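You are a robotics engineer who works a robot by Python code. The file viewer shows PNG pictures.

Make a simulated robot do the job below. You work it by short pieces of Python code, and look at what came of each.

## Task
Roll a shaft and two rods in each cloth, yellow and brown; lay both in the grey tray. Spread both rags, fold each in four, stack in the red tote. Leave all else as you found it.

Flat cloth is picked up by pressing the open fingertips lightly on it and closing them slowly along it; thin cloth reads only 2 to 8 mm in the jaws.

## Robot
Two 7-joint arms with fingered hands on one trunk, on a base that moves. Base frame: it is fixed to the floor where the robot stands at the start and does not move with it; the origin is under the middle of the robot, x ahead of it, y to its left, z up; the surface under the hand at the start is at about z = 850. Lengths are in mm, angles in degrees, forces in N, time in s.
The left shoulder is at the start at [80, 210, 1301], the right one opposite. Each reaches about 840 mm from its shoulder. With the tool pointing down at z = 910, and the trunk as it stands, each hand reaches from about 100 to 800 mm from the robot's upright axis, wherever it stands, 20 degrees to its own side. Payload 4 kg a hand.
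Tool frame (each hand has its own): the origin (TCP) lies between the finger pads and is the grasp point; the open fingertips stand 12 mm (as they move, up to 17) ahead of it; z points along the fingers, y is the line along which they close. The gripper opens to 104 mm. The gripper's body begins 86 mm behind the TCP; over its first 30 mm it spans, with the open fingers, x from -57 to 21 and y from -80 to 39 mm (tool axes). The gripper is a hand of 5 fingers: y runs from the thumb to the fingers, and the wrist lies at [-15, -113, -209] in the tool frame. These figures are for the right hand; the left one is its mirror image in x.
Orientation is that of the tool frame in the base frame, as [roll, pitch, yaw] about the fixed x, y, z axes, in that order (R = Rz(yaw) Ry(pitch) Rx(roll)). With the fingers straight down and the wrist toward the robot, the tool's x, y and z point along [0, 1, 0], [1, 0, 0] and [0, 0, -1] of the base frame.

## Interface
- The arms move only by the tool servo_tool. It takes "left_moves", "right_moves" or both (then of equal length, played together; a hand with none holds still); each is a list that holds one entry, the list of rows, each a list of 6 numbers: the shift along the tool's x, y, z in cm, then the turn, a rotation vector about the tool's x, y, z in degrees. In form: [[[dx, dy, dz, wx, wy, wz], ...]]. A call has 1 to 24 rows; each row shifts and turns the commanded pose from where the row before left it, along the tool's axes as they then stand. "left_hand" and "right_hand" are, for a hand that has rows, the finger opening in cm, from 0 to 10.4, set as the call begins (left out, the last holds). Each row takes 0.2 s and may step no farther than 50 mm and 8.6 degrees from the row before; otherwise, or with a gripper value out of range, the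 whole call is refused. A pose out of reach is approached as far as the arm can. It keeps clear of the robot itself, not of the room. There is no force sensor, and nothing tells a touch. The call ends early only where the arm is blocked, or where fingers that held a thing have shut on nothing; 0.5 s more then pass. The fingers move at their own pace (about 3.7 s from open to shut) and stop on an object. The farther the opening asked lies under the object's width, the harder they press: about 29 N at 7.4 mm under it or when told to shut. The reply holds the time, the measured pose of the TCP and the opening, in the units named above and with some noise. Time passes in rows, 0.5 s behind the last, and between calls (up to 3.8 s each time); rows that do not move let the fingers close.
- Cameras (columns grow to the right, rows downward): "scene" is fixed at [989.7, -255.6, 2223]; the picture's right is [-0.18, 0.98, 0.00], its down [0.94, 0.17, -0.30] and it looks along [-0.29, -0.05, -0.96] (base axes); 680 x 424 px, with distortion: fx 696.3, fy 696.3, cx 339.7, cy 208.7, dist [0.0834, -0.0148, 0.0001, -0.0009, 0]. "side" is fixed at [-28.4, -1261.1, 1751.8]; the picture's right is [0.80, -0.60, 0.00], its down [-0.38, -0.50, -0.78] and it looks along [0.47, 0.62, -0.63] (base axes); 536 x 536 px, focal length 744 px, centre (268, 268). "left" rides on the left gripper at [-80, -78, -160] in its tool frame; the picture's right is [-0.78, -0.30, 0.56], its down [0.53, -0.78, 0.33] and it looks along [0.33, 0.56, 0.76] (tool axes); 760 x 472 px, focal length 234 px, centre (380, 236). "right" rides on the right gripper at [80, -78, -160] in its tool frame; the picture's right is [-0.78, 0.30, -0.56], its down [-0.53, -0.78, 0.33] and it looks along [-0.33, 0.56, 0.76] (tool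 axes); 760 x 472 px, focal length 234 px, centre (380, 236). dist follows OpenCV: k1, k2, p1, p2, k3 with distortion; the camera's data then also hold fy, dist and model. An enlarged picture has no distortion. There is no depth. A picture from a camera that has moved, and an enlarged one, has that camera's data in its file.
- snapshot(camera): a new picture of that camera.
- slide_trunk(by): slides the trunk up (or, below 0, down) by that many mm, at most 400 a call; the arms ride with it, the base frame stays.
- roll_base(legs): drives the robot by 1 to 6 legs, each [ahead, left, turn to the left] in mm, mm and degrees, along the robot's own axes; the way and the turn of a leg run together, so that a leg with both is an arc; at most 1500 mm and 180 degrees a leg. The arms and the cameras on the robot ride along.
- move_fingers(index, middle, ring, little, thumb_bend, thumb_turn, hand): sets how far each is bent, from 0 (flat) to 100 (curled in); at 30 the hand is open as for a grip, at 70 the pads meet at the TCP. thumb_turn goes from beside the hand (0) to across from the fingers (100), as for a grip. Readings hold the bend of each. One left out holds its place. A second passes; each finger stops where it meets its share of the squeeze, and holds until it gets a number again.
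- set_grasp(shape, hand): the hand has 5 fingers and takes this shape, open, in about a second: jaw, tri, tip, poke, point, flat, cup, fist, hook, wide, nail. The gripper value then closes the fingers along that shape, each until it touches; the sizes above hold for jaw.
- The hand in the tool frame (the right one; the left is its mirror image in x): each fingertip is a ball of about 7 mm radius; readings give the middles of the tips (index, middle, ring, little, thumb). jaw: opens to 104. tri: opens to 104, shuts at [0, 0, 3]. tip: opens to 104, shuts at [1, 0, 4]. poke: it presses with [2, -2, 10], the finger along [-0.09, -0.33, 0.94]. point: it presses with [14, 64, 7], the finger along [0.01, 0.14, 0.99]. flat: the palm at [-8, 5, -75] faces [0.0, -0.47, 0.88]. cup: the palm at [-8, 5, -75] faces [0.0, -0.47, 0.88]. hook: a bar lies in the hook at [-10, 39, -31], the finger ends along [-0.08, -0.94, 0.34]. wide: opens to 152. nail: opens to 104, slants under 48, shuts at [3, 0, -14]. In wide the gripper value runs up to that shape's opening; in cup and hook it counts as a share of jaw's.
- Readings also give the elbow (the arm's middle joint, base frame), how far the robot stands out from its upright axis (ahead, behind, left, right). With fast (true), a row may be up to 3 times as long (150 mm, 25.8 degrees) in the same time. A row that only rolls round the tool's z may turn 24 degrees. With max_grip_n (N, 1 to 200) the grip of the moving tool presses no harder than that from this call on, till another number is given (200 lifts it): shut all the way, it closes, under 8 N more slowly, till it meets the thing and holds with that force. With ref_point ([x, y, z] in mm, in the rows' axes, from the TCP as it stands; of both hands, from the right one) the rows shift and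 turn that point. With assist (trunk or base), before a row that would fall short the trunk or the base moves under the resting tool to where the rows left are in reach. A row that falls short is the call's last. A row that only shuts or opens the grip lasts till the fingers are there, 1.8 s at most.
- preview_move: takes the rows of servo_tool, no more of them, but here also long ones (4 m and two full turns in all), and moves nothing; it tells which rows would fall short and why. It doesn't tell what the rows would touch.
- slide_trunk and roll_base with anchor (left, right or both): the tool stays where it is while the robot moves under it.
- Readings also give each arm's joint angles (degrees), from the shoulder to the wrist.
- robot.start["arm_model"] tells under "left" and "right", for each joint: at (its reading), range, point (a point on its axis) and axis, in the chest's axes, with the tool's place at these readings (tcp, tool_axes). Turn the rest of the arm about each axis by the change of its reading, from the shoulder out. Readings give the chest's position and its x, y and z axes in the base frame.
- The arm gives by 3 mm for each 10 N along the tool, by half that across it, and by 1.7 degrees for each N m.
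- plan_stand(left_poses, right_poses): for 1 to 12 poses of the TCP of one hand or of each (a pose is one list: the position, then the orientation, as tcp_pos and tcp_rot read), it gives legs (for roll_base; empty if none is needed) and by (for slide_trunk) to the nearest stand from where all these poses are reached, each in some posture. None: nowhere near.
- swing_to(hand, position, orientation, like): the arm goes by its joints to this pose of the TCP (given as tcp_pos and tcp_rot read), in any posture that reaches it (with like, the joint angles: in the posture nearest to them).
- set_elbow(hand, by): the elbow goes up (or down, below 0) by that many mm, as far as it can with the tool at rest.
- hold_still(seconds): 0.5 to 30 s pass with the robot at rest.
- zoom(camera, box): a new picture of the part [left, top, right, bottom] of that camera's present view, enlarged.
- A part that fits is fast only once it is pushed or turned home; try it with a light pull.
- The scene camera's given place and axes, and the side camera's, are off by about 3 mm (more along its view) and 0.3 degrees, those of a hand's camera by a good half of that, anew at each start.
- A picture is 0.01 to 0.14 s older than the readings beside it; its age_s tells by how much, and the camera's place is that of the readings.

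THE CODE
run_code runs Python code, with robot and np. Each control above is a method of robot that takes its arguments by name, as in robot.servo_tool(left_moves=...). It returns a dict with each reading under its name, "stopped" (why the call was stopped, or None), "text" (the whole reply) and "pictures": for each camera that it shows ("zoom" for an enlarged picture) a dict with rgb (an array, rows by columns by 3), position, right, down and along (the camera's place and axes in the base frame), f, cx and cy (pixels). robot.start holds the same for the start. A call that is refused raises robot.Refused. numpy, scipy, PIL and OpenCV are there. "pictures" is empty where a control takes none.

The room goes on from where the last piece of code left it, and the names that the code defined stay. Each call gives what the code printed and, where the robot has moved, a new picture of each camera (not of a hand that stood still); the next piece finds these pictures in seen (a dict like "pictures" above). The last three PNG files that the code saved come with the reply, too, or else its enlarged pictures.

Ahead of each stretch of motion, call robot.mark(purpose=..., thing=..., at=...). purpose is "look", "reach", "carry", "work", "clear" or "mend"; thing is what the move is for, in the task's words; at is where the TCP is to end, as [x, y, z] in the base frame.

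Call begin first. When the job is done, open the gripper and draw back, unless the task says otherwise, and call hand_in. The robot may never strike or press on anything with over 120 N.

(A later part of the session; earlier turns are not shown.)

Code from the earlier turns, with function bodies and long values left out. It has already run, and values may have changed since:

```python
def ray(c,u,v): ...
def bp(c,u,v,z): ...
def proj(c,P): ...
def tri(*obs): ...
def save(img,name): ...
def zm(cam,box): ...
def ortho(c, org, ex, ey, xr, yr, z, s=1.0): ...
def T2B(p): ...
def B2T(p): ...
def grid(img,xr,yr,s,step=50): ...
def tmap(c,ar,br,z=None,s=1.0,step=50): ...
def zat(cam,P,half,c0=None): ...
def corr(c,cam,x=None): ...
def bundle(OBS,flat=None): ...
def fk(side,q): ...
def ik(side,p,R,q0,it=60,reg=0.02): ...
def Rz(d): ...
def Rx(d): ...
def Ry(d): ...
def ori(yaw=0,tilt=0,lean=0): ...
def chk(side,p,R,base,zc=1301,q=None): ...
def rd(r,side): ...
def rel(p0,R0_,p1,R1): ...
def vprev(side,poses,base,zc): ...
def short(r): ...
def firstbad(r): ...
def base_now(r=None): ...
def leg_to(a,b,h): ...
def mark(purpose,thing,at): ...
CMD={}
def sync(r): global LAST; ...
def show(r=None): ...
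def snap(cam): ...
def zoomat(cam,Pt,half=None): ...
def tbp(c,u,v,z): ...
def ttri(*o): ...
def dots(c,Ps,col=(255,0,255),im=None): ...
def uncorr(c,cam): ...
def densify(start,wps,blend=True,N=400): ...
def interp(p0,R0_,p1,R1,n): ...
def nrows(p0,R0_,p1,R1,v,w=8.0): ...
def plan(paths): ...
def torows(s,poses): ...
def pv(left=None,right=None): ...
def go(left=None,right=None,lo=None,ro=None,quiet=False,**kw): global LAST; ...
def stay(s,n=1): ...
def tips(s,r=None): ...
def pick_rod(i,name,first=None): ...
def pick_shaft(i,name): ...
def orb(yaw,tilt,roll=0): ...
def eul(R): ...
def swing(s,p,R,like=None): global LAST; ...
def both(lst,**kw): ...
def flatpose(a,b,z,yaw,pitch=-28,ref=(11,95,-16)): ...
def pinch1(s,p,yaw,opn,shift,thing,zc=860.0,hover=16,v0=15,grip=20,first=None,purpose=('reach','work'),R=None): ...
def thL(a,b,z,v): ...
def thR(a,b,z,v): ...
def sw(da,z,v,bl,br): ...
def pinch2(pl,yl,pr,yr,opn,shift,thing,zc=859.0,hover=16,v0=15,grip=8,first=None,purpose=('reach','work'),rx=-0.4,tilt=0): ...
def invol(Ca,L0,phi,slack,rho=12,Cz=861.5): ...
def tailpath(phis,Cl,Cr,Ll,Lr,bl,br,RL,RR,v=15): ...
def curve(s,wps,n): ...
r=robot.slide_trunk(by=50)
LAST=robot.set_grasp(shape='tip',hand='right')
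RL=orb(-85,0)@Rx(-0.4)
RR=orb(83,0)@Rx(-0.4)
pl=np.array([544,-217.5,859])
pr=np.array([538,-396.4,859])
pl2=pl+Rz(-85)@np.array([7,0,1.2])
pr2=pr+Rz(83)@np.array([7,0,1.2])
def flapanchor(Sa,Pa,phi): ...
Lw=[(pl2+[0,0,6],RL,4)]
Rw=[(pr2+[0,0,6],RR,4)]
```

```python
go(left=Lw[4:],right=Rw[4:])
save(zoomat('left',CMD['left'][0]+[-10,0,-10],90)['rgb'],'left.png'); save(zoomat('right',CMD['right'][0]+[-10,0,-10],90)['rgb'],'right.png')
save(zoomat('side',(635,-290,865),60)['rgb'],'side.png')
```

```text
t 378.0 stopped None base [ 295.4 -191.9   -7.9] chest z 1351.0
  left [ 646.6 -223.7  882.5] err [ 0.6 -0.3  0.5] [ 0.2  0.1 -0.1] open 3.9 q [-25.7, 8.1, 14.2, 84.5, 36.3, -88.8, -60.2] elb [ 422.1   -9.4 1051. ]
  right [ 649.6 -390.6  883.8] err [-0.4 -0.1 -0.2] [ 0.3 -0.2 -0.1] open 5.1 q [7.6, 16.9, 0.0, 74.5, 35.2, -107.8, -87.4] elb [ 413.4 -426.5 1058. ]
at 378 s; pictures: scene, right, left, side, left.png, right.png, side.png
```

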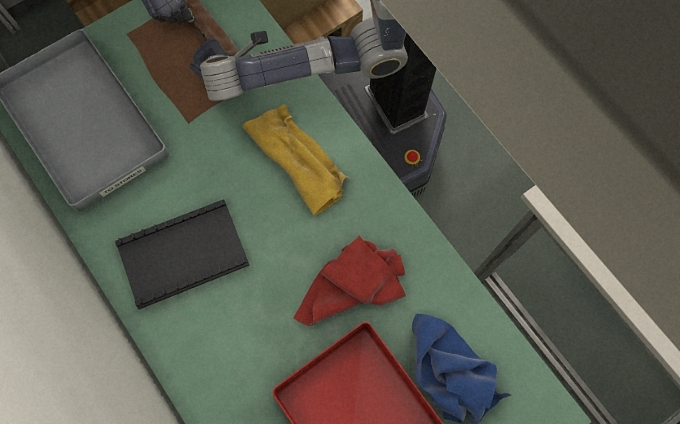

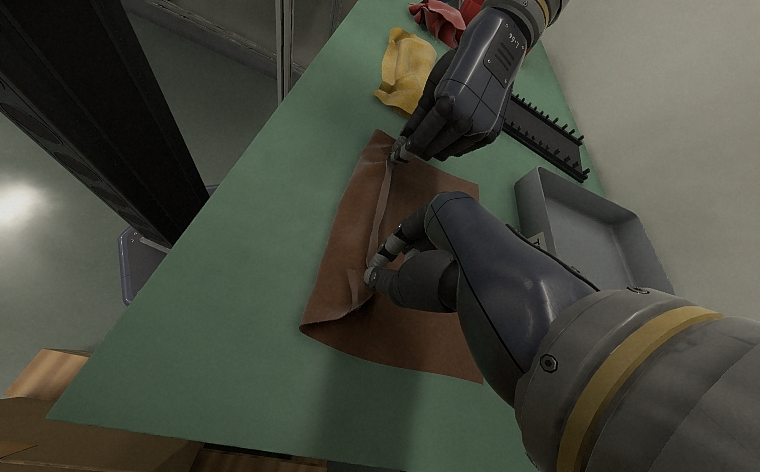

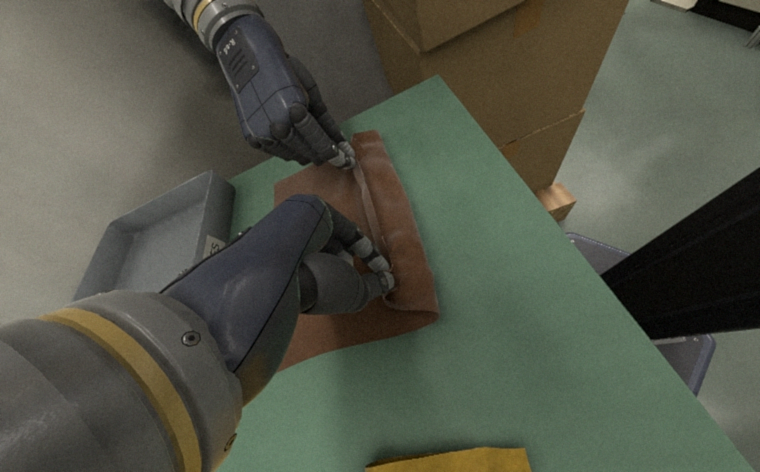

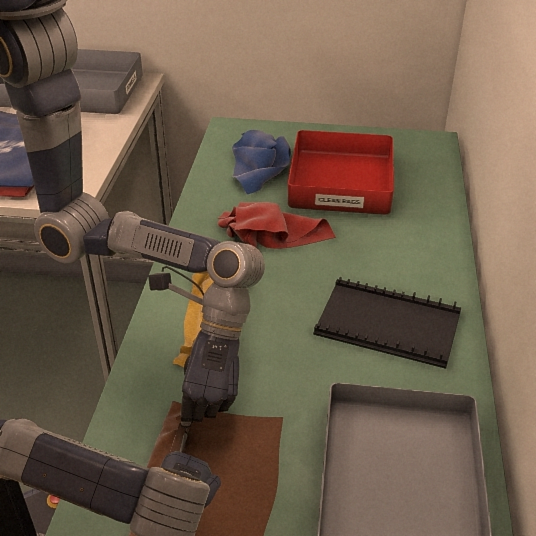

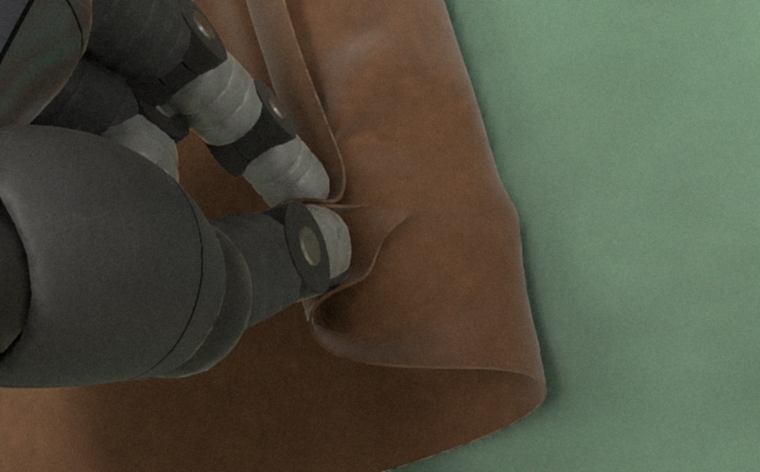

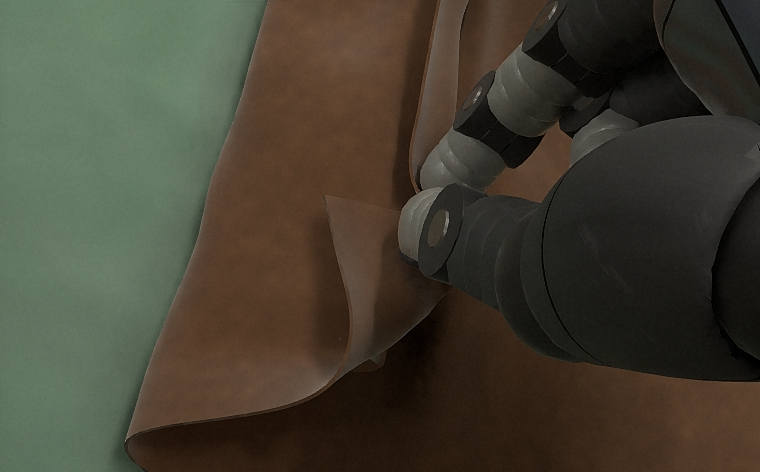

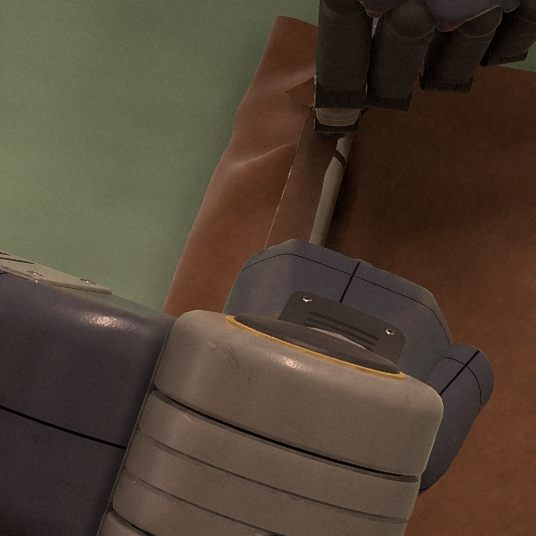

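```python
save(tmap(zoomat('scene',(650,-310,860),90),(570,800),(-460,-160),860,3,10),'map.png')
save(tmap(zoomat('side',(650,-290,860),90),(570,700),(-380,-170),862,4,10),'side.png')
save(tmap(snap('left'),(570,700),(-460,-160),857,3,10),'left.png')
```

```text
at 378 s; pictures: map.png, side.png, left.png
```

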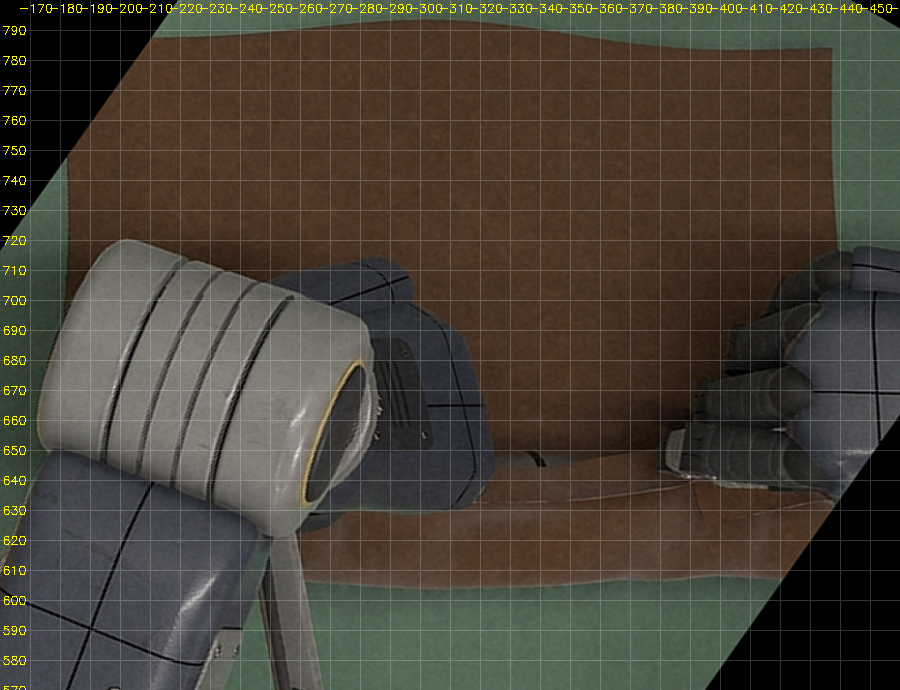

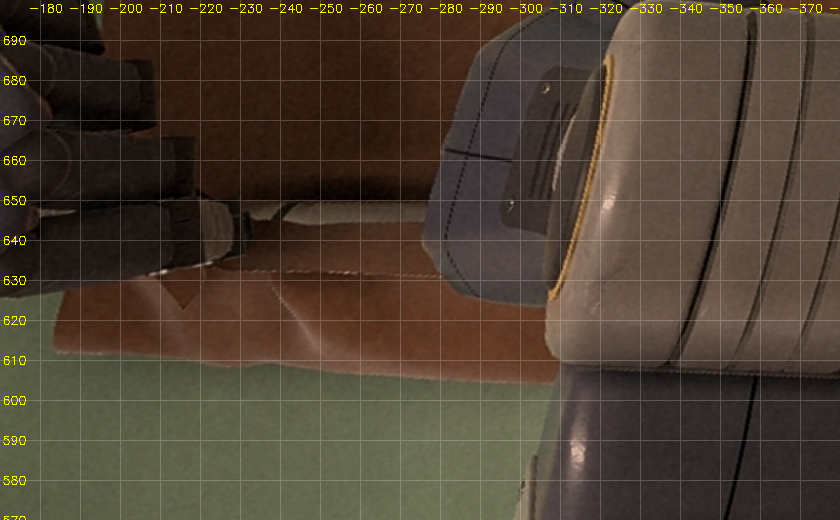

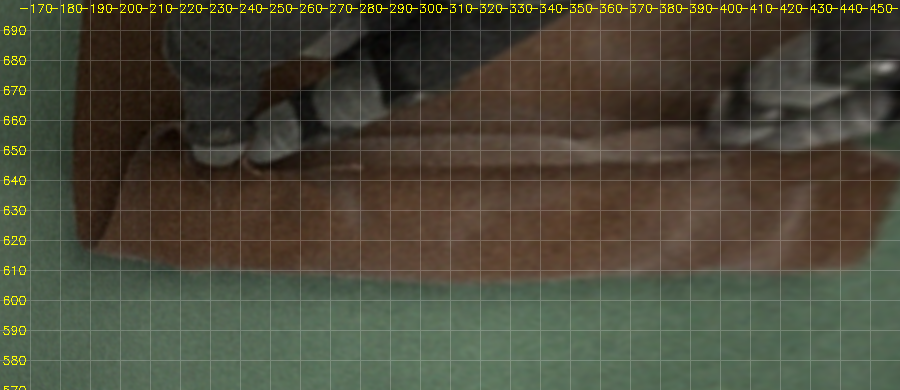

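```python
RL2=Ry(15)@RL; RR2=Ry(15)@RR
mark('clear','brown cloth near edge',(690,-205,900))
Lw=[((654,-219,878),RL2,-3),((664,-212,872),RL2,-4),((680,-208,868),RL2,-3),((692,-200,890),RL2,-2),((685,-190,930),orb(-75,5),-3)]
Rw=[((657,-395,879),RR2,-3),((667,-402,872),RR2,-4),((683,-406,868),RR2,-3),((695,-414,890),Ry(12)@RR,-2),((688,-424,930),orb(68,0),-3)]
assert pv(Lw,Rw)
go(left=Lw,right=Rw,lo=36,ro=36)
save(tmap(zoomat('scene',(650,-310,860),90),(570,800),(-460,-160),860,3,10),'map.png')
save(zoomat('left',(640,-210,862),90)['rgb'],'left.png'); save(zoomat('right',(640,-410,862),90)['rgb'],'right.png')
```

```text
preview: every row is in reach
t 382.3 stopped None base [ 295.4 -191.9   -7.9] chest z 1351.0
  left [ 685.4 -190.6  930.2] err [ 0.4 -0.6  0.2] [-0.2  0.2 -0.2] open 36.3 q [-22.8, 5.5, 15.3, 98.3, 31.4, -88.0, -55.0] elb [ 410.8   -2.2 1051. ]
  right [ 687.3 -423.5  929.8] err [-0.7  0.5 -0.2] [ 0.1  0.2 -0. ] open 36.9 q [10.5, 12.7, 4.3, 90.2, 36.8, -100.8, -82.8] elb [ 392.2 -422.  1054. ]
at 382 s; pictures: scene, right, left, side, map.png, left.png, right.png
```

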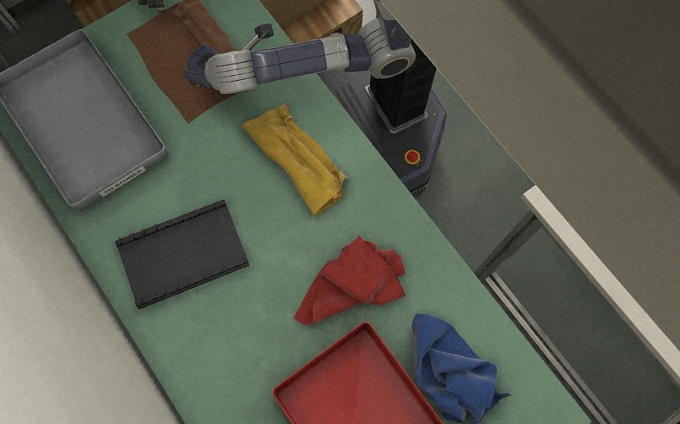

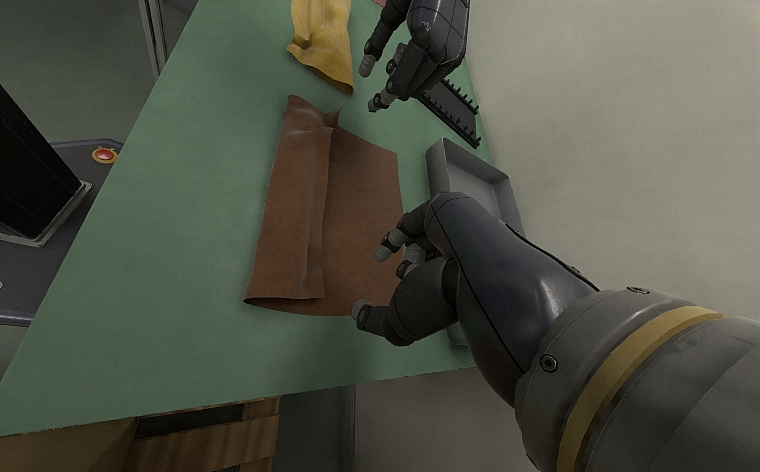

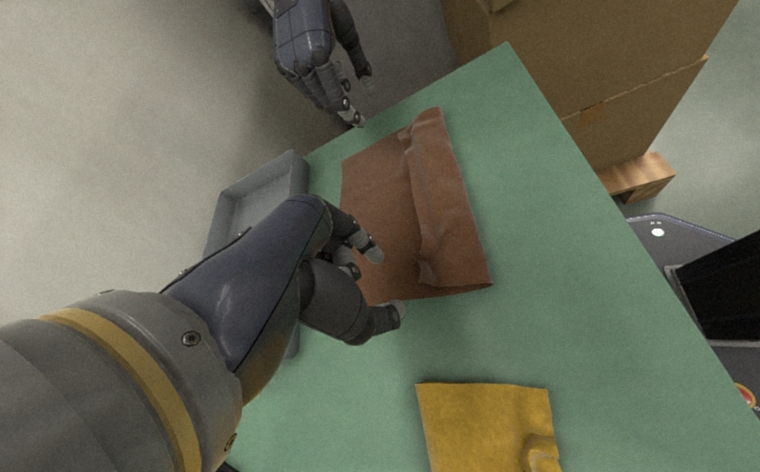

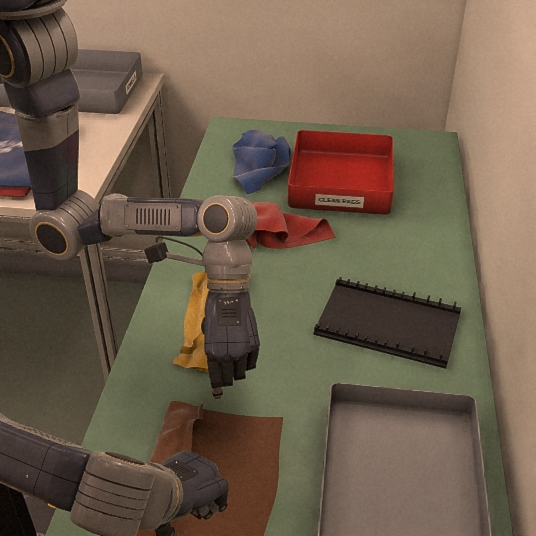

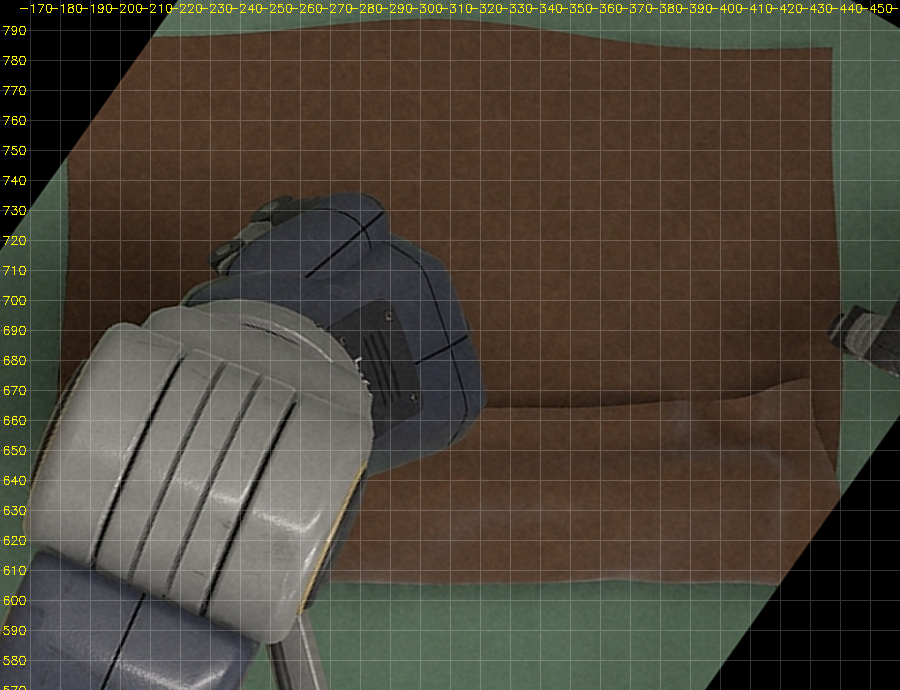

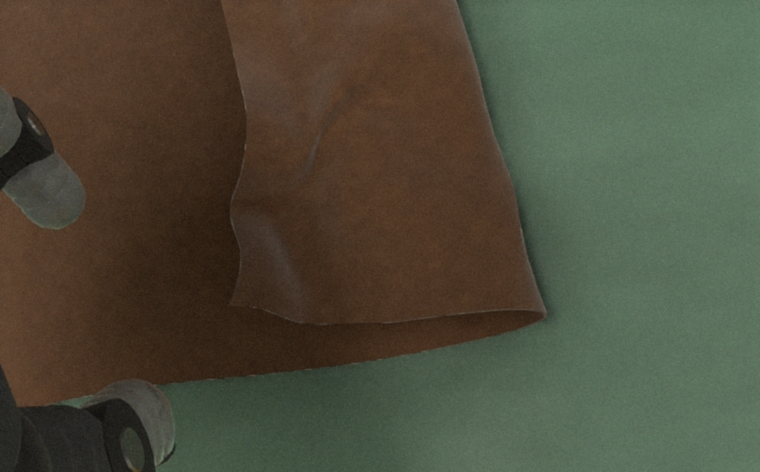

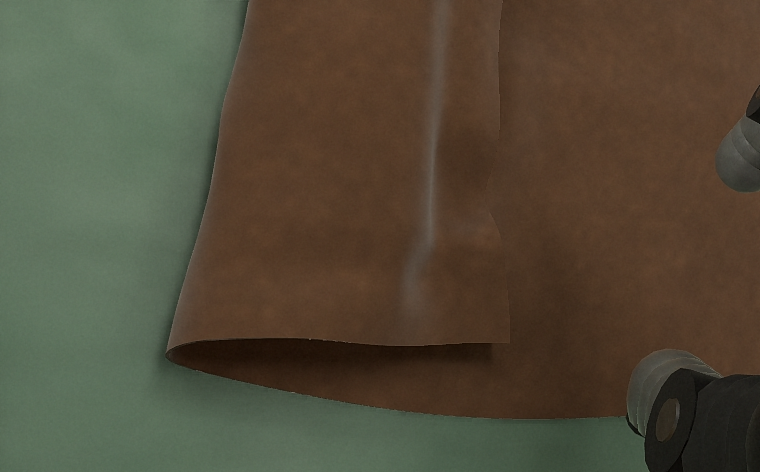

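```python
cl=snap('left'); cr=snap('right'); cs=zoomat('scene',(650,-310,860),90)
ims=[]
for z in (856,864,872):
    ims.append(np.hstack([tmap(c,(590,700),(-450,-170),z,2,20) for c in (cl,cr)]))
save(np.vstack(ims),'maps.png')
save(zoomat('right',(645,-260,862),50)['rgb'],'right.png'); save(zoomat('left',(645,-380,862),50)['rgb'],'left.png')
```

```text
at 382 s; pictures: maps.png, right.png, left.png
```

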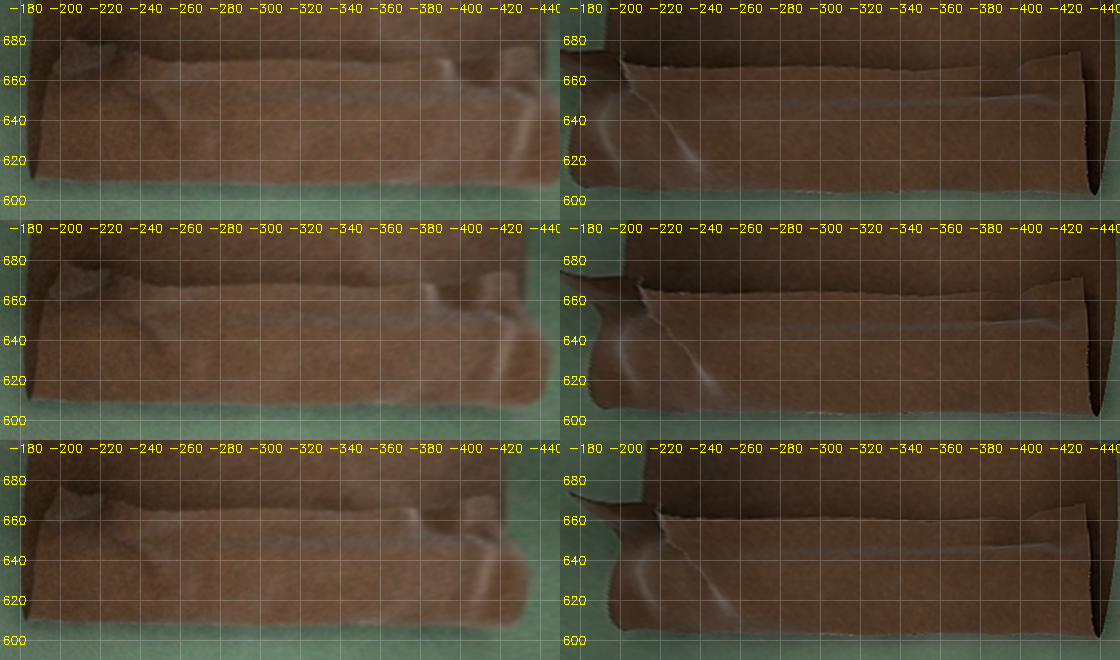

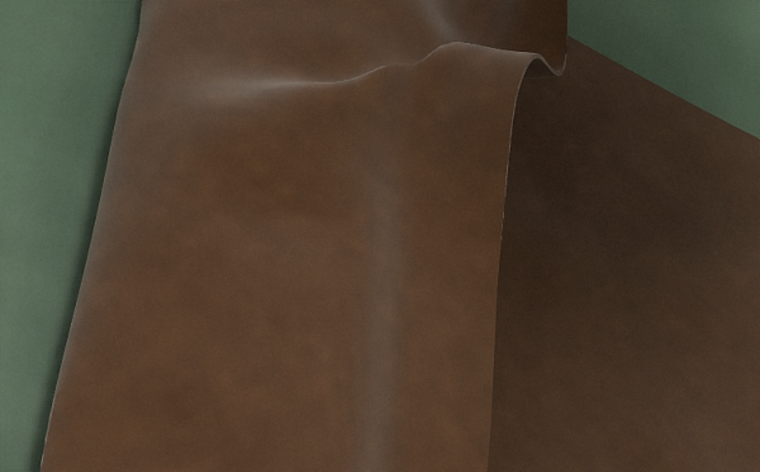

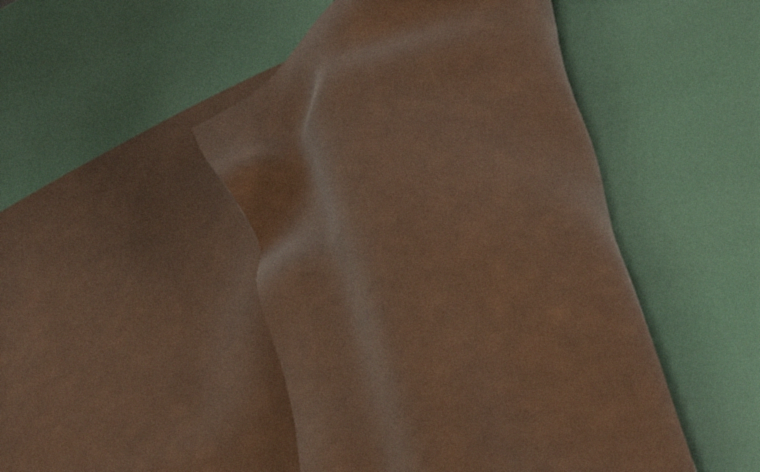

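```python
def fp(s,a,b,z,yaw,pitch=-28): return flatpose(a,b,z,yaw,pitch,ref=((11 if s=='left' else -11),95,-16))
YL,YR=-28,22; BL,BR=-258,-368
def both(a,z,v,da=0,pitch=-28,db=0):
    pl,Rl=fp('left',a-da,BL+db,z,YL,pitch); pr,Rr=fp('right',a+da,BR+db,z,YR,pitch); return (pl,Rl,v),(pr,Rr,v)
seq=[both(660,962,30),both(648,892,20),both(650,872,5),both(735,865,9),both(740,885,9),both(840,868,9)]
for s,k in(('left',0),('right',1)):
    print([np.round(w[k][0]).tolist() for w in seq])
pv([w[0] for w in seq],[w[1] for w in seq])
b=base_now()
for s,k in(('left',0),('right',1)):
    q=np.array(LAST[s+'_joint angles'])
    for w in seq:
        q,e,P=chk(s,w[k][0],w[k][1],b,1351,q); print(s,q.round(),round(e),P[3].round(),P[5].round())
```

```text
[[587.0, -232.0, 903.0], [575.0, -232.0, 833.0], [577.0, -232.0, 813.0], [662.0, -232.0, 806.0], [667.0, -232.0, 826.0], [767.0, -232.0, 809.0]]
[[585.0, -386.0, 903.0], [573.0, -386.0, 833.0], [575.0, -386.0, 813.0], [660.0, -386.0, 806.0], [665.0, -386.0, 826.0], [765.0, -386.0, 809.0]]
preview: every row is in reach
left [ 12. -46. -30. 103.  -8.   2. -15.] 0 [ 174.   -0. 1155.] [ 419. -125. 1035.]
left [ 12. -40. -28.  87.  -4.  13. -16.] 0 [ 194.    2. 1134.] [ 407. -125.  965.]
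left [ 12. -38. -28.  82.  -2.  16. -17.] 0 [ 205.    3. 1124.] [ 409. -125.  945.]
left [ 14. -24. -30.  77.   1.   8. -14.] 0 [ 265.    3. 1083.] [ 494. -125.  938.]
left [ 13. -25. -30.  82.   1.   4. -14.] 0 [ 259.    3. 1086.] [ 499. -125.  958.]
left [ 27.  -6. -45.  68.   5.   1. -10.] 0 [ 353.    5. 1054.] [ 599. -125.  941.]
right [ 21. -38.   6. 106.  78. -52. -98.] 0 [ 171. -312. 1126.] [ 407. -475. 1035.]
right [  23.  -34.    6.   90.   86.  -53. -114.] 0 [ 188. -314. 1113.] [ 395. -475.  965.]
right [  25.  -31.    5.   85.   87.  -53. -118.] 0 [ 199. -315. 1105.] [ 397. -475.  945.]
right [  24.  -19.   -4.   78.   83.  -44. -109.] 0 [ 245. -349. 1074.] [ 482. -475.  938.]
right [  23.  -20.   -4.   83.   80.  -44. -104.] 0 [ 240. -349. 1076.] [ 487. -475.  958.]
right [ 21.  -2. -13.  66.  82. -34. -99.] 0 [ 318. -400. 1052.] [ 587. -475.  941.]
at 382 s; pictures: scene, side
```

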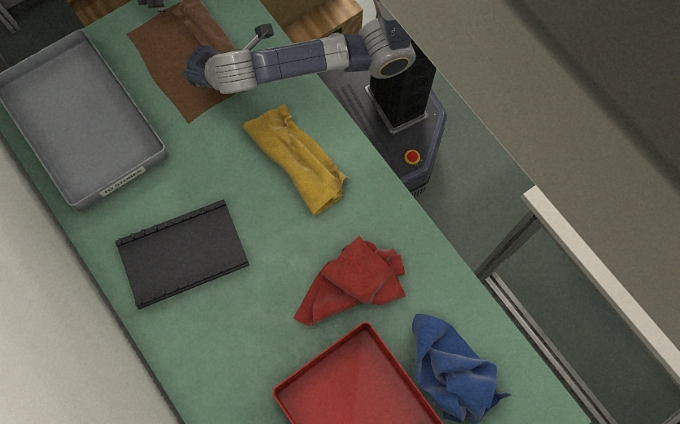

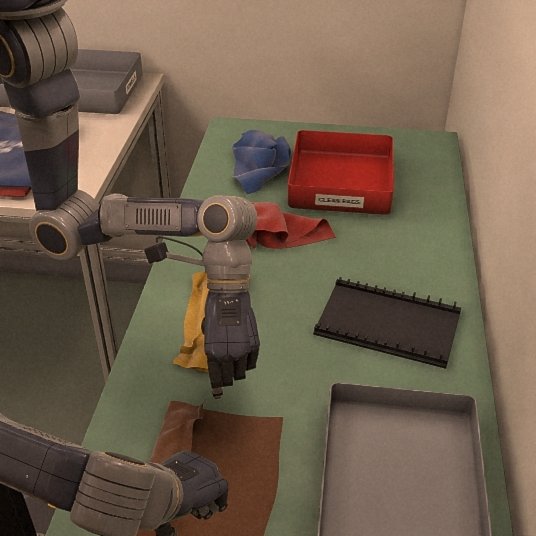

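```python
mark('reach','brown roll',seq[1][0][0])
w=both(660,966,30)
Lw=curve('left',[(w[0][0]+[40,15,25],orb(-50,-12)),w[0][:2]],11); Rw=curve('right',[(w[1][0]+[40,-15,25],orb(45,-14)),w[1][:2]],11)
go(left=Lw,right=Rw,quiet=True)
LAST=robot.set_grasp(shape='flat',hand='left'); LAST=robot.set_grasp(shape='flat',hand='right')
print(tips('left'),tips('right'))
w=both(649,893,20)
go(left=[w[0]],right=[w[1]])
print(tips('left'),tips('right'))
```

```text
[[ 647.6 -277.5  973.6]
 [ 667.6 -261.8  973.5]
 [ 669.6 -239.4  974.4]
 [ 657.5 -207.2  975.5]
 [ 592.9 -281.5  974.8]] [[ 648.7 -348.1  971.8]
 [ 666.7 -364.1  970. ]
 [ 662.8 -388.7  963.6]
 [ 650.5 -420.8  967.4]
 [ 593.  -332.7  973.9]]
t 389.0 stopped None base [ 295.4 -191.9   -7.9] chest z 1351.3
  left [ 577.3 -232.   834.3] err [ 0.9 -0.2  0. ] [0.1 0.  0.1] open 0.0 q [24.5, -45.3, -27.3, 87.0, -45.7, 17.6, 16.0] elb [ 186.7  -48.6 1153. ]
  right [ 574.1 -385.5  835. ] err [0.  0.9 0.7] [-0.3 -0.  -0.1] open 96.0 q [22.9, -34.4, 6.2, 90.9, 86.4, -52.3, -114.0] elb [ 189.4 -311.  1115. ]
[[ 636.9 -277.3  900.6]
 [ 656.9 -261.5  900.5]
 [ 658.9 -239.2  901.4]
 [ 646.8 -207.   902.5]
 [ 583.1 -280.8  902.1]] [[ 636.9 -347.4  901.8]
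 [ 656.8 -363.8  903.1]
 [ 656.1 -387.9  902.1]
 [ 640.8 -417.5  903.8]
 [ 584.6 -336.8  903.1]]
at 389 s; pictures: scene, right, left, side
```

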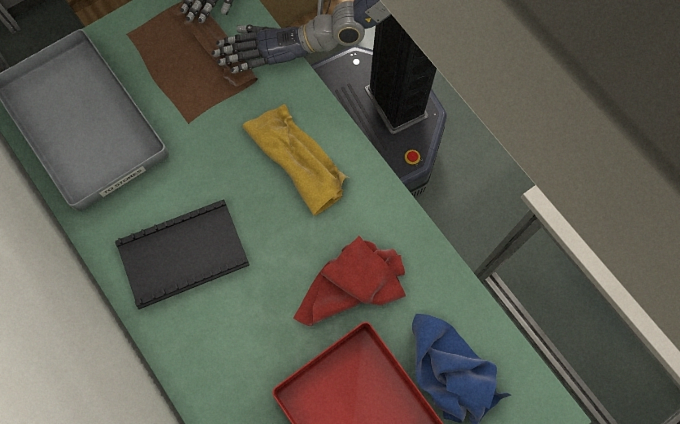

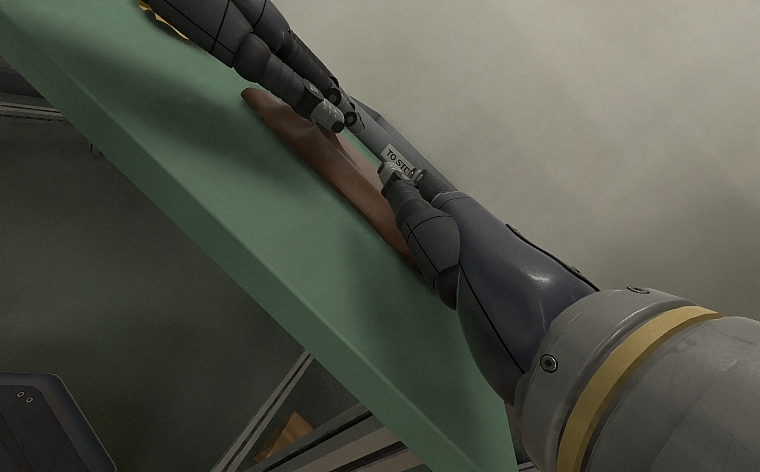

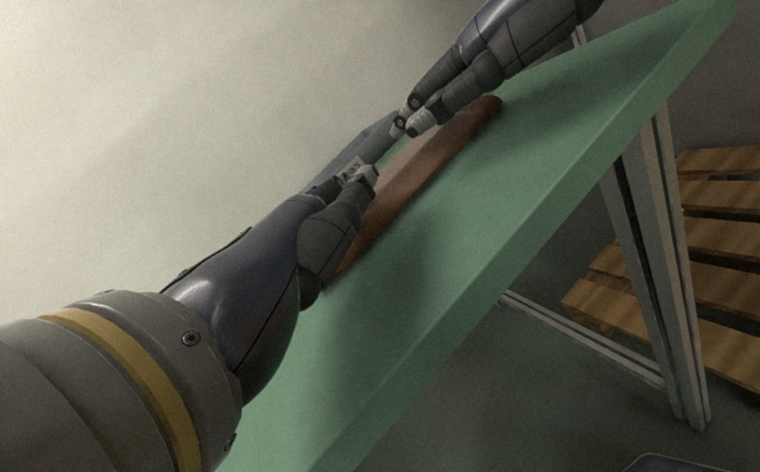

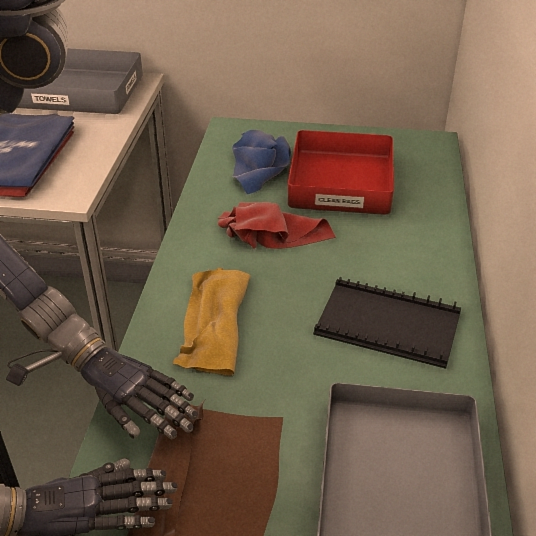

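```python
print(LAST['left_fingertips'],LAST['right_fingertips'])
FT=np.array(LAST['left_fingertips'][1]); FT[0]=abs(FT[0])
def fp(s,a,b,z,yaw,pitch=-28): return flatpose(a,b,z,yaw,pitch,ref=(FT[0]*(1 if s=='left' else -1),FT[1],FT[2]))
BL,BR=-261,-364
def run(ws,**k): return go(left=[w[0] for w in ws],right=[w[1] for w in ws],**k)
run([both(652,884,9),both(652,874.5,4)])
print(tips('left')[:,[0,2]].ravel(),tips('right')[:,[0,2]].ravel())
save(zoomat('side',(650,-290,862),70)['rgb'],'side.png')
```

```text
[[-12.0, 96.3, -24.0], [11.3, 105.4, -19.1], [32.0, 98.1, -23.9], [54.8, 75.8, -36.9], [-40.3, 56.5, -46.9]] [[11.6, 95.4, -25.1], [-11.1, 106.8, -20.5], [-33.2, 97.8, -23.9], [-54.9, 76.2, -37.2], [40.9, 56.6, -47.3]]
t 390.4 stopped None base [ 295.4 -191.9   -7.9] chest z 1350.2
  left [ 573.3 -231.9  808.6] err [ 0.8 -0.4  0.4] [ 0.1 -0.   0. ] open 0.0 q [24.6, -42.5, -27.2, 80.7, -38.1, 20.8, 9.2] elb [ 196.   -45.2 1141. ]
  right [ 570.1 -384.4  808.7] err [0.3 0.6 0.5] [-0.2 -0.1 -0.1] open 96.0 q [23.9, -32.4, 6.2, 84.5, 89.1, -53.0, -119.6] elb [ 198.6 -313.2 1108. ]
[632.5 875.9 652.8 875.  654.8 875.8 642.7 876.9 578.9 876.5] [633.8 877.  652.7 877.  652.1 875.8 636.6 876.1 580.5 876.9]
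at 390 s; pictures: scene, right, left, side, side.png
```

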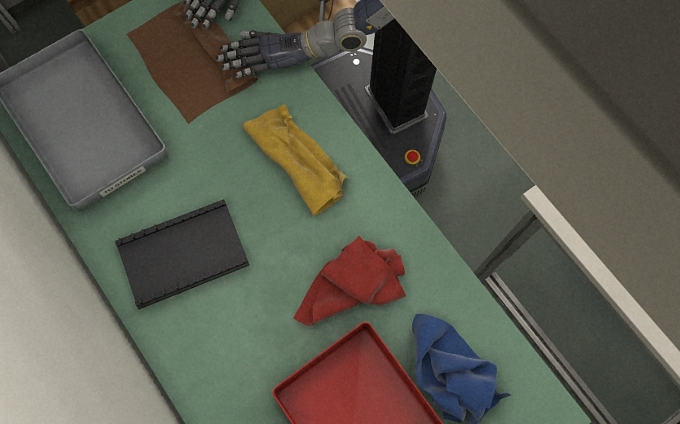

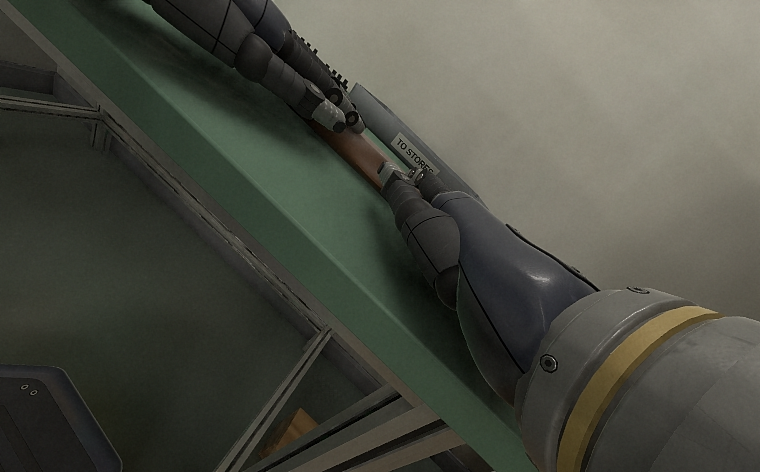

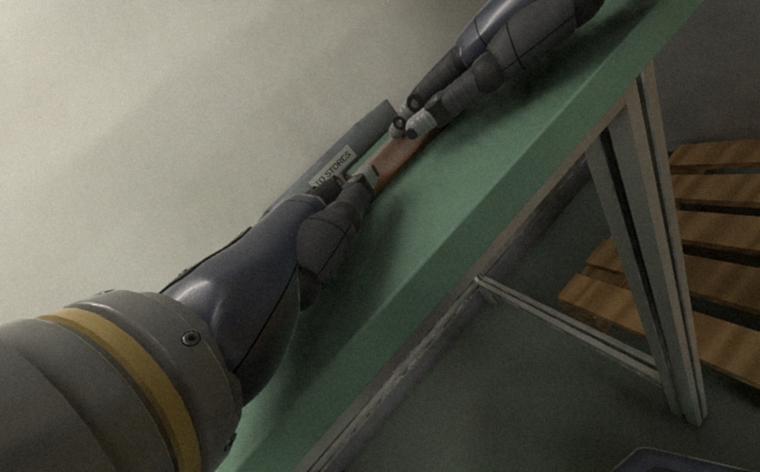

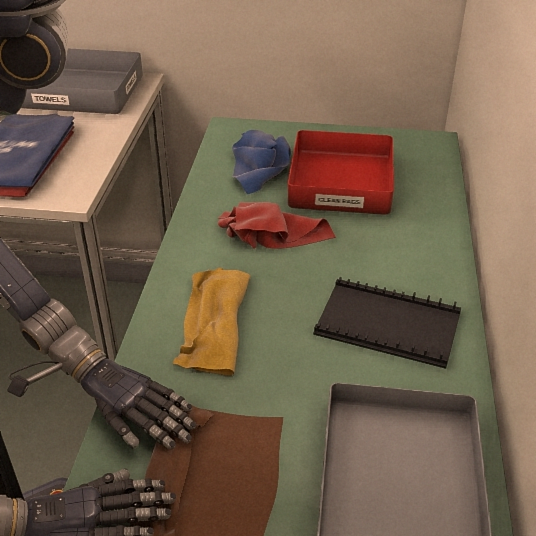

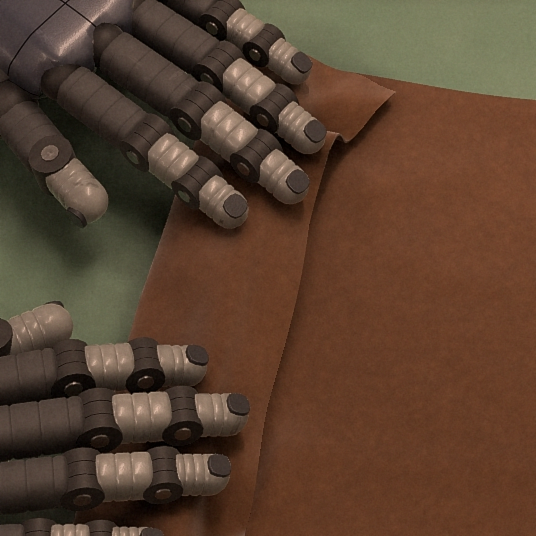

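```python
mark('work','brown roll',both(737,864,8)[0][0])
run([both(654,872,3),both(697,867.5,8)])
print(tips('left')[:,[0,2]].ravel(),tips('right')[:,[0,2]].ravel())
save(zoomat('side',(675,-290,862),70)['rgb'],'side.png')
save(zoomat('scene',(675,-280,862),70)['rgb'],'scene.png')
save(tmap(zoomat('scene',(680,-310,860),90),(600,800),(-460,-160),856,3,10),'map.png')
```

```text
t 392.6 stopped None base [ 295.5 -192.    -7.9] chest z 1350.3
  left [ 618.8 -232.   803.7] err [ 1.3 -0.5  2.5] [-0.4 -0.5  0.2] open 0.0 q [24.9, -34.7, -30.2, 78.3, -36.8, 16.5, 12.3] elb [ 225.8  -37.1 1114. ]
  right [ 615.3 -384.3  803.9] err [0.5 0.7 2.7] [ 0.1 -0.6 -0.1] open 96.0 q [23.7, -25.8, 1.7, 80.8, 87.7, -48.8, -116.2] elb [ 221.7 -329.8 1089. ]
[678.4 871.8 697.9 870.9 699.8 871.6 687.7 872.3 624.1 872. ] [677.6 869.9 697.3 873.  696.7 871.8 681.2 871.7 625.1 872.5]
at 393 s; pictures: scene, right, left, side, side.png, scene.png, map.png
```

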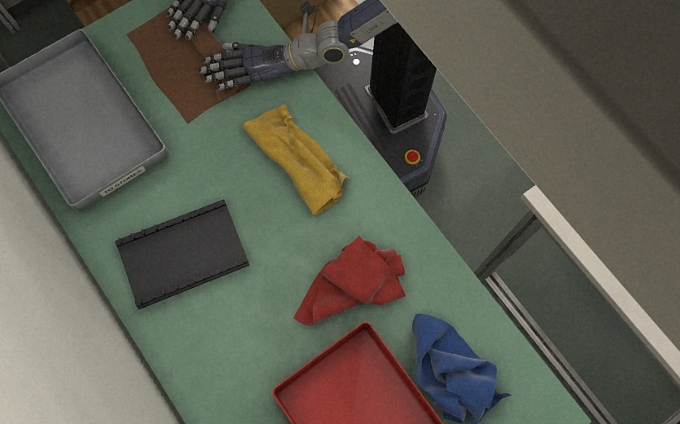

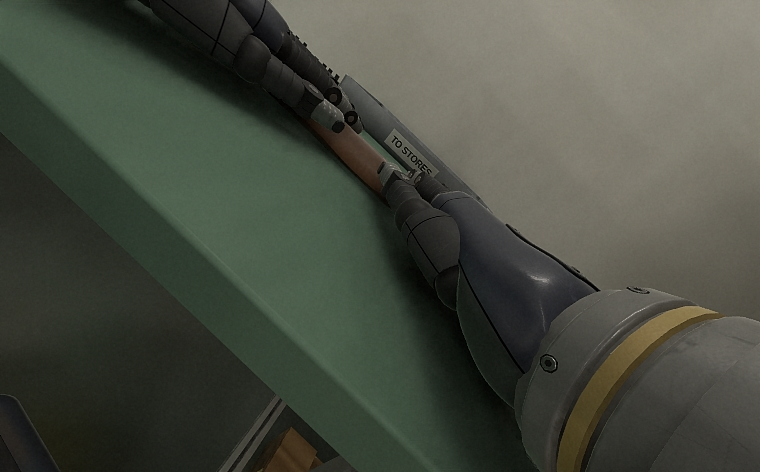

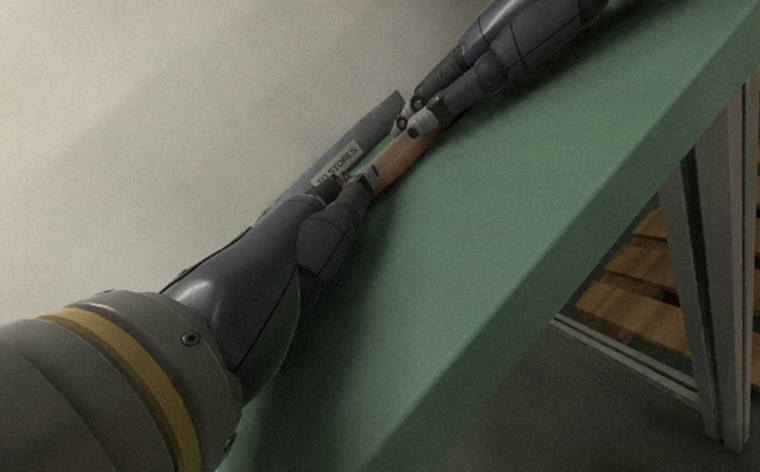

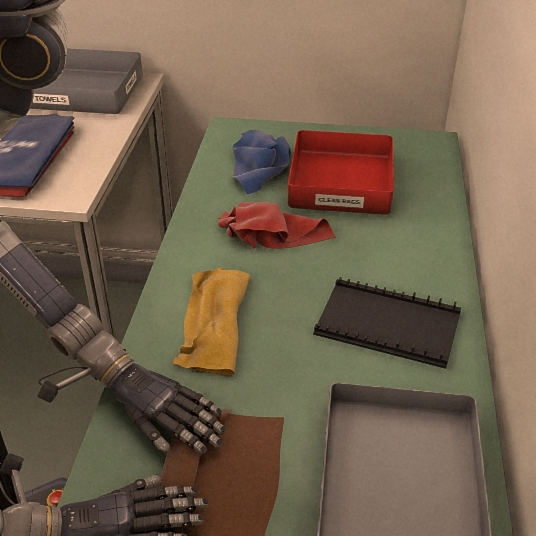

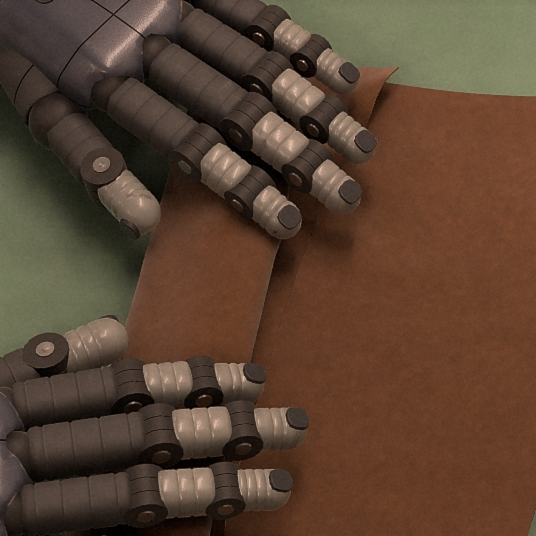

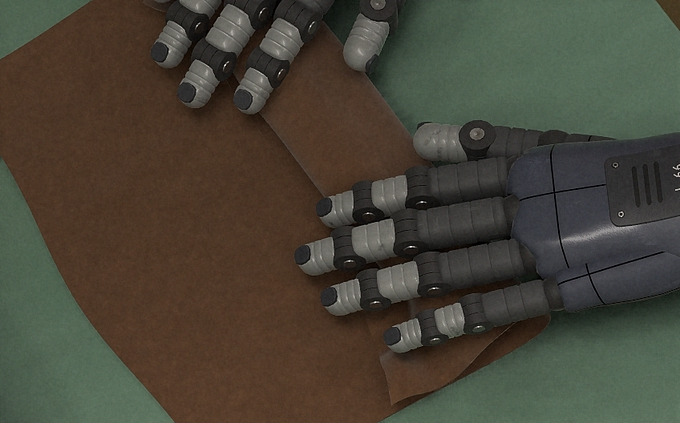

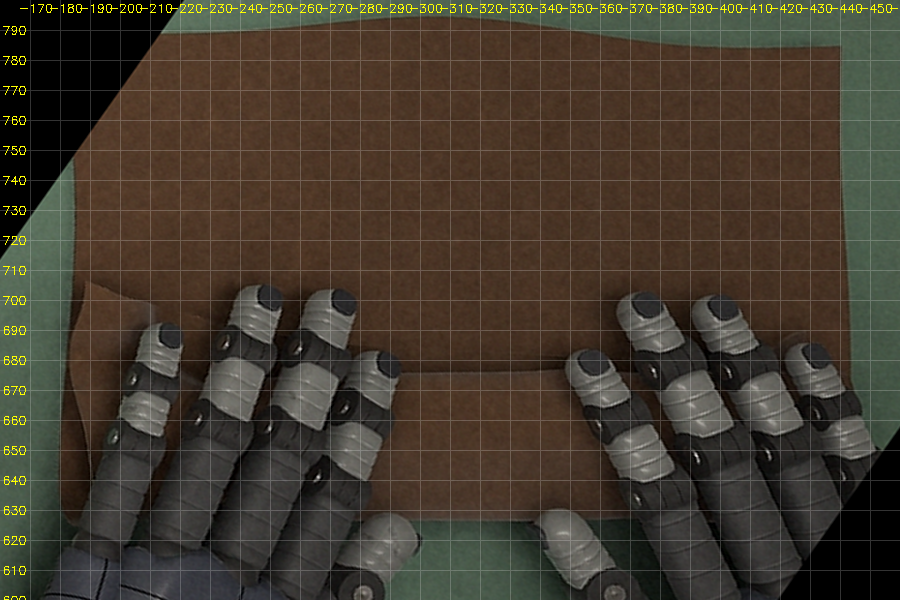

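```python
run([both(721,866,8)],quiet=True)
print(tips('left')[:,[0,2]].ravel(),tips('right')[:,[0,2]].ravel(),rd(LAST,'left')[0]-CMD['left'][0])
save(zoomat('side',(690,-290,862),70)['rgb'],'side0.png')
run([both(720,882,8),both(700,897,14),both(682,895,12)])
save(zoomat('side',(690,-290,862),70)['rgb'],'side.png')
save(tmap(zoomat('scene',(690,-310,860),90),(600,800),(-460,-160),858,3,10),'map.png')
```

```text
[700.8 866.6 722.  868.  724.  868.8 711.8 869.7 648.1 870.4] [701.2 867.5 720.7 870.8 720.1 869.6 704.6 869.7 648.5 870.5] [ 1.1 -0.4  1.7]
t 396.5 stopped None base [ 295.4 -191.9   -7.9] chest z 1350.2
  left [ 603.  -231.7  829.1] err [ 0.5 -0.2  0.4] [ 0.2 -0.   0.1] open 0.0 q [21.3, -39.4, -29.1, 85.7, -36.9, 13.0, 12.1] elb [ 204.7  -29.7 1130. ]
  right [ 598.8 -384.3  829.5] err [-0.9  0.7  0.8] [-0.1 -0.2 -0.2] open 96.0 q [22.8, -30.7, 3.5, 88.7, 85.1, -49.7, -112.0] elb [ 201.4 -320.3 1103. ]
at 396 s; pictures: scene, right, left, side, side0.png, side.png, map.png
```

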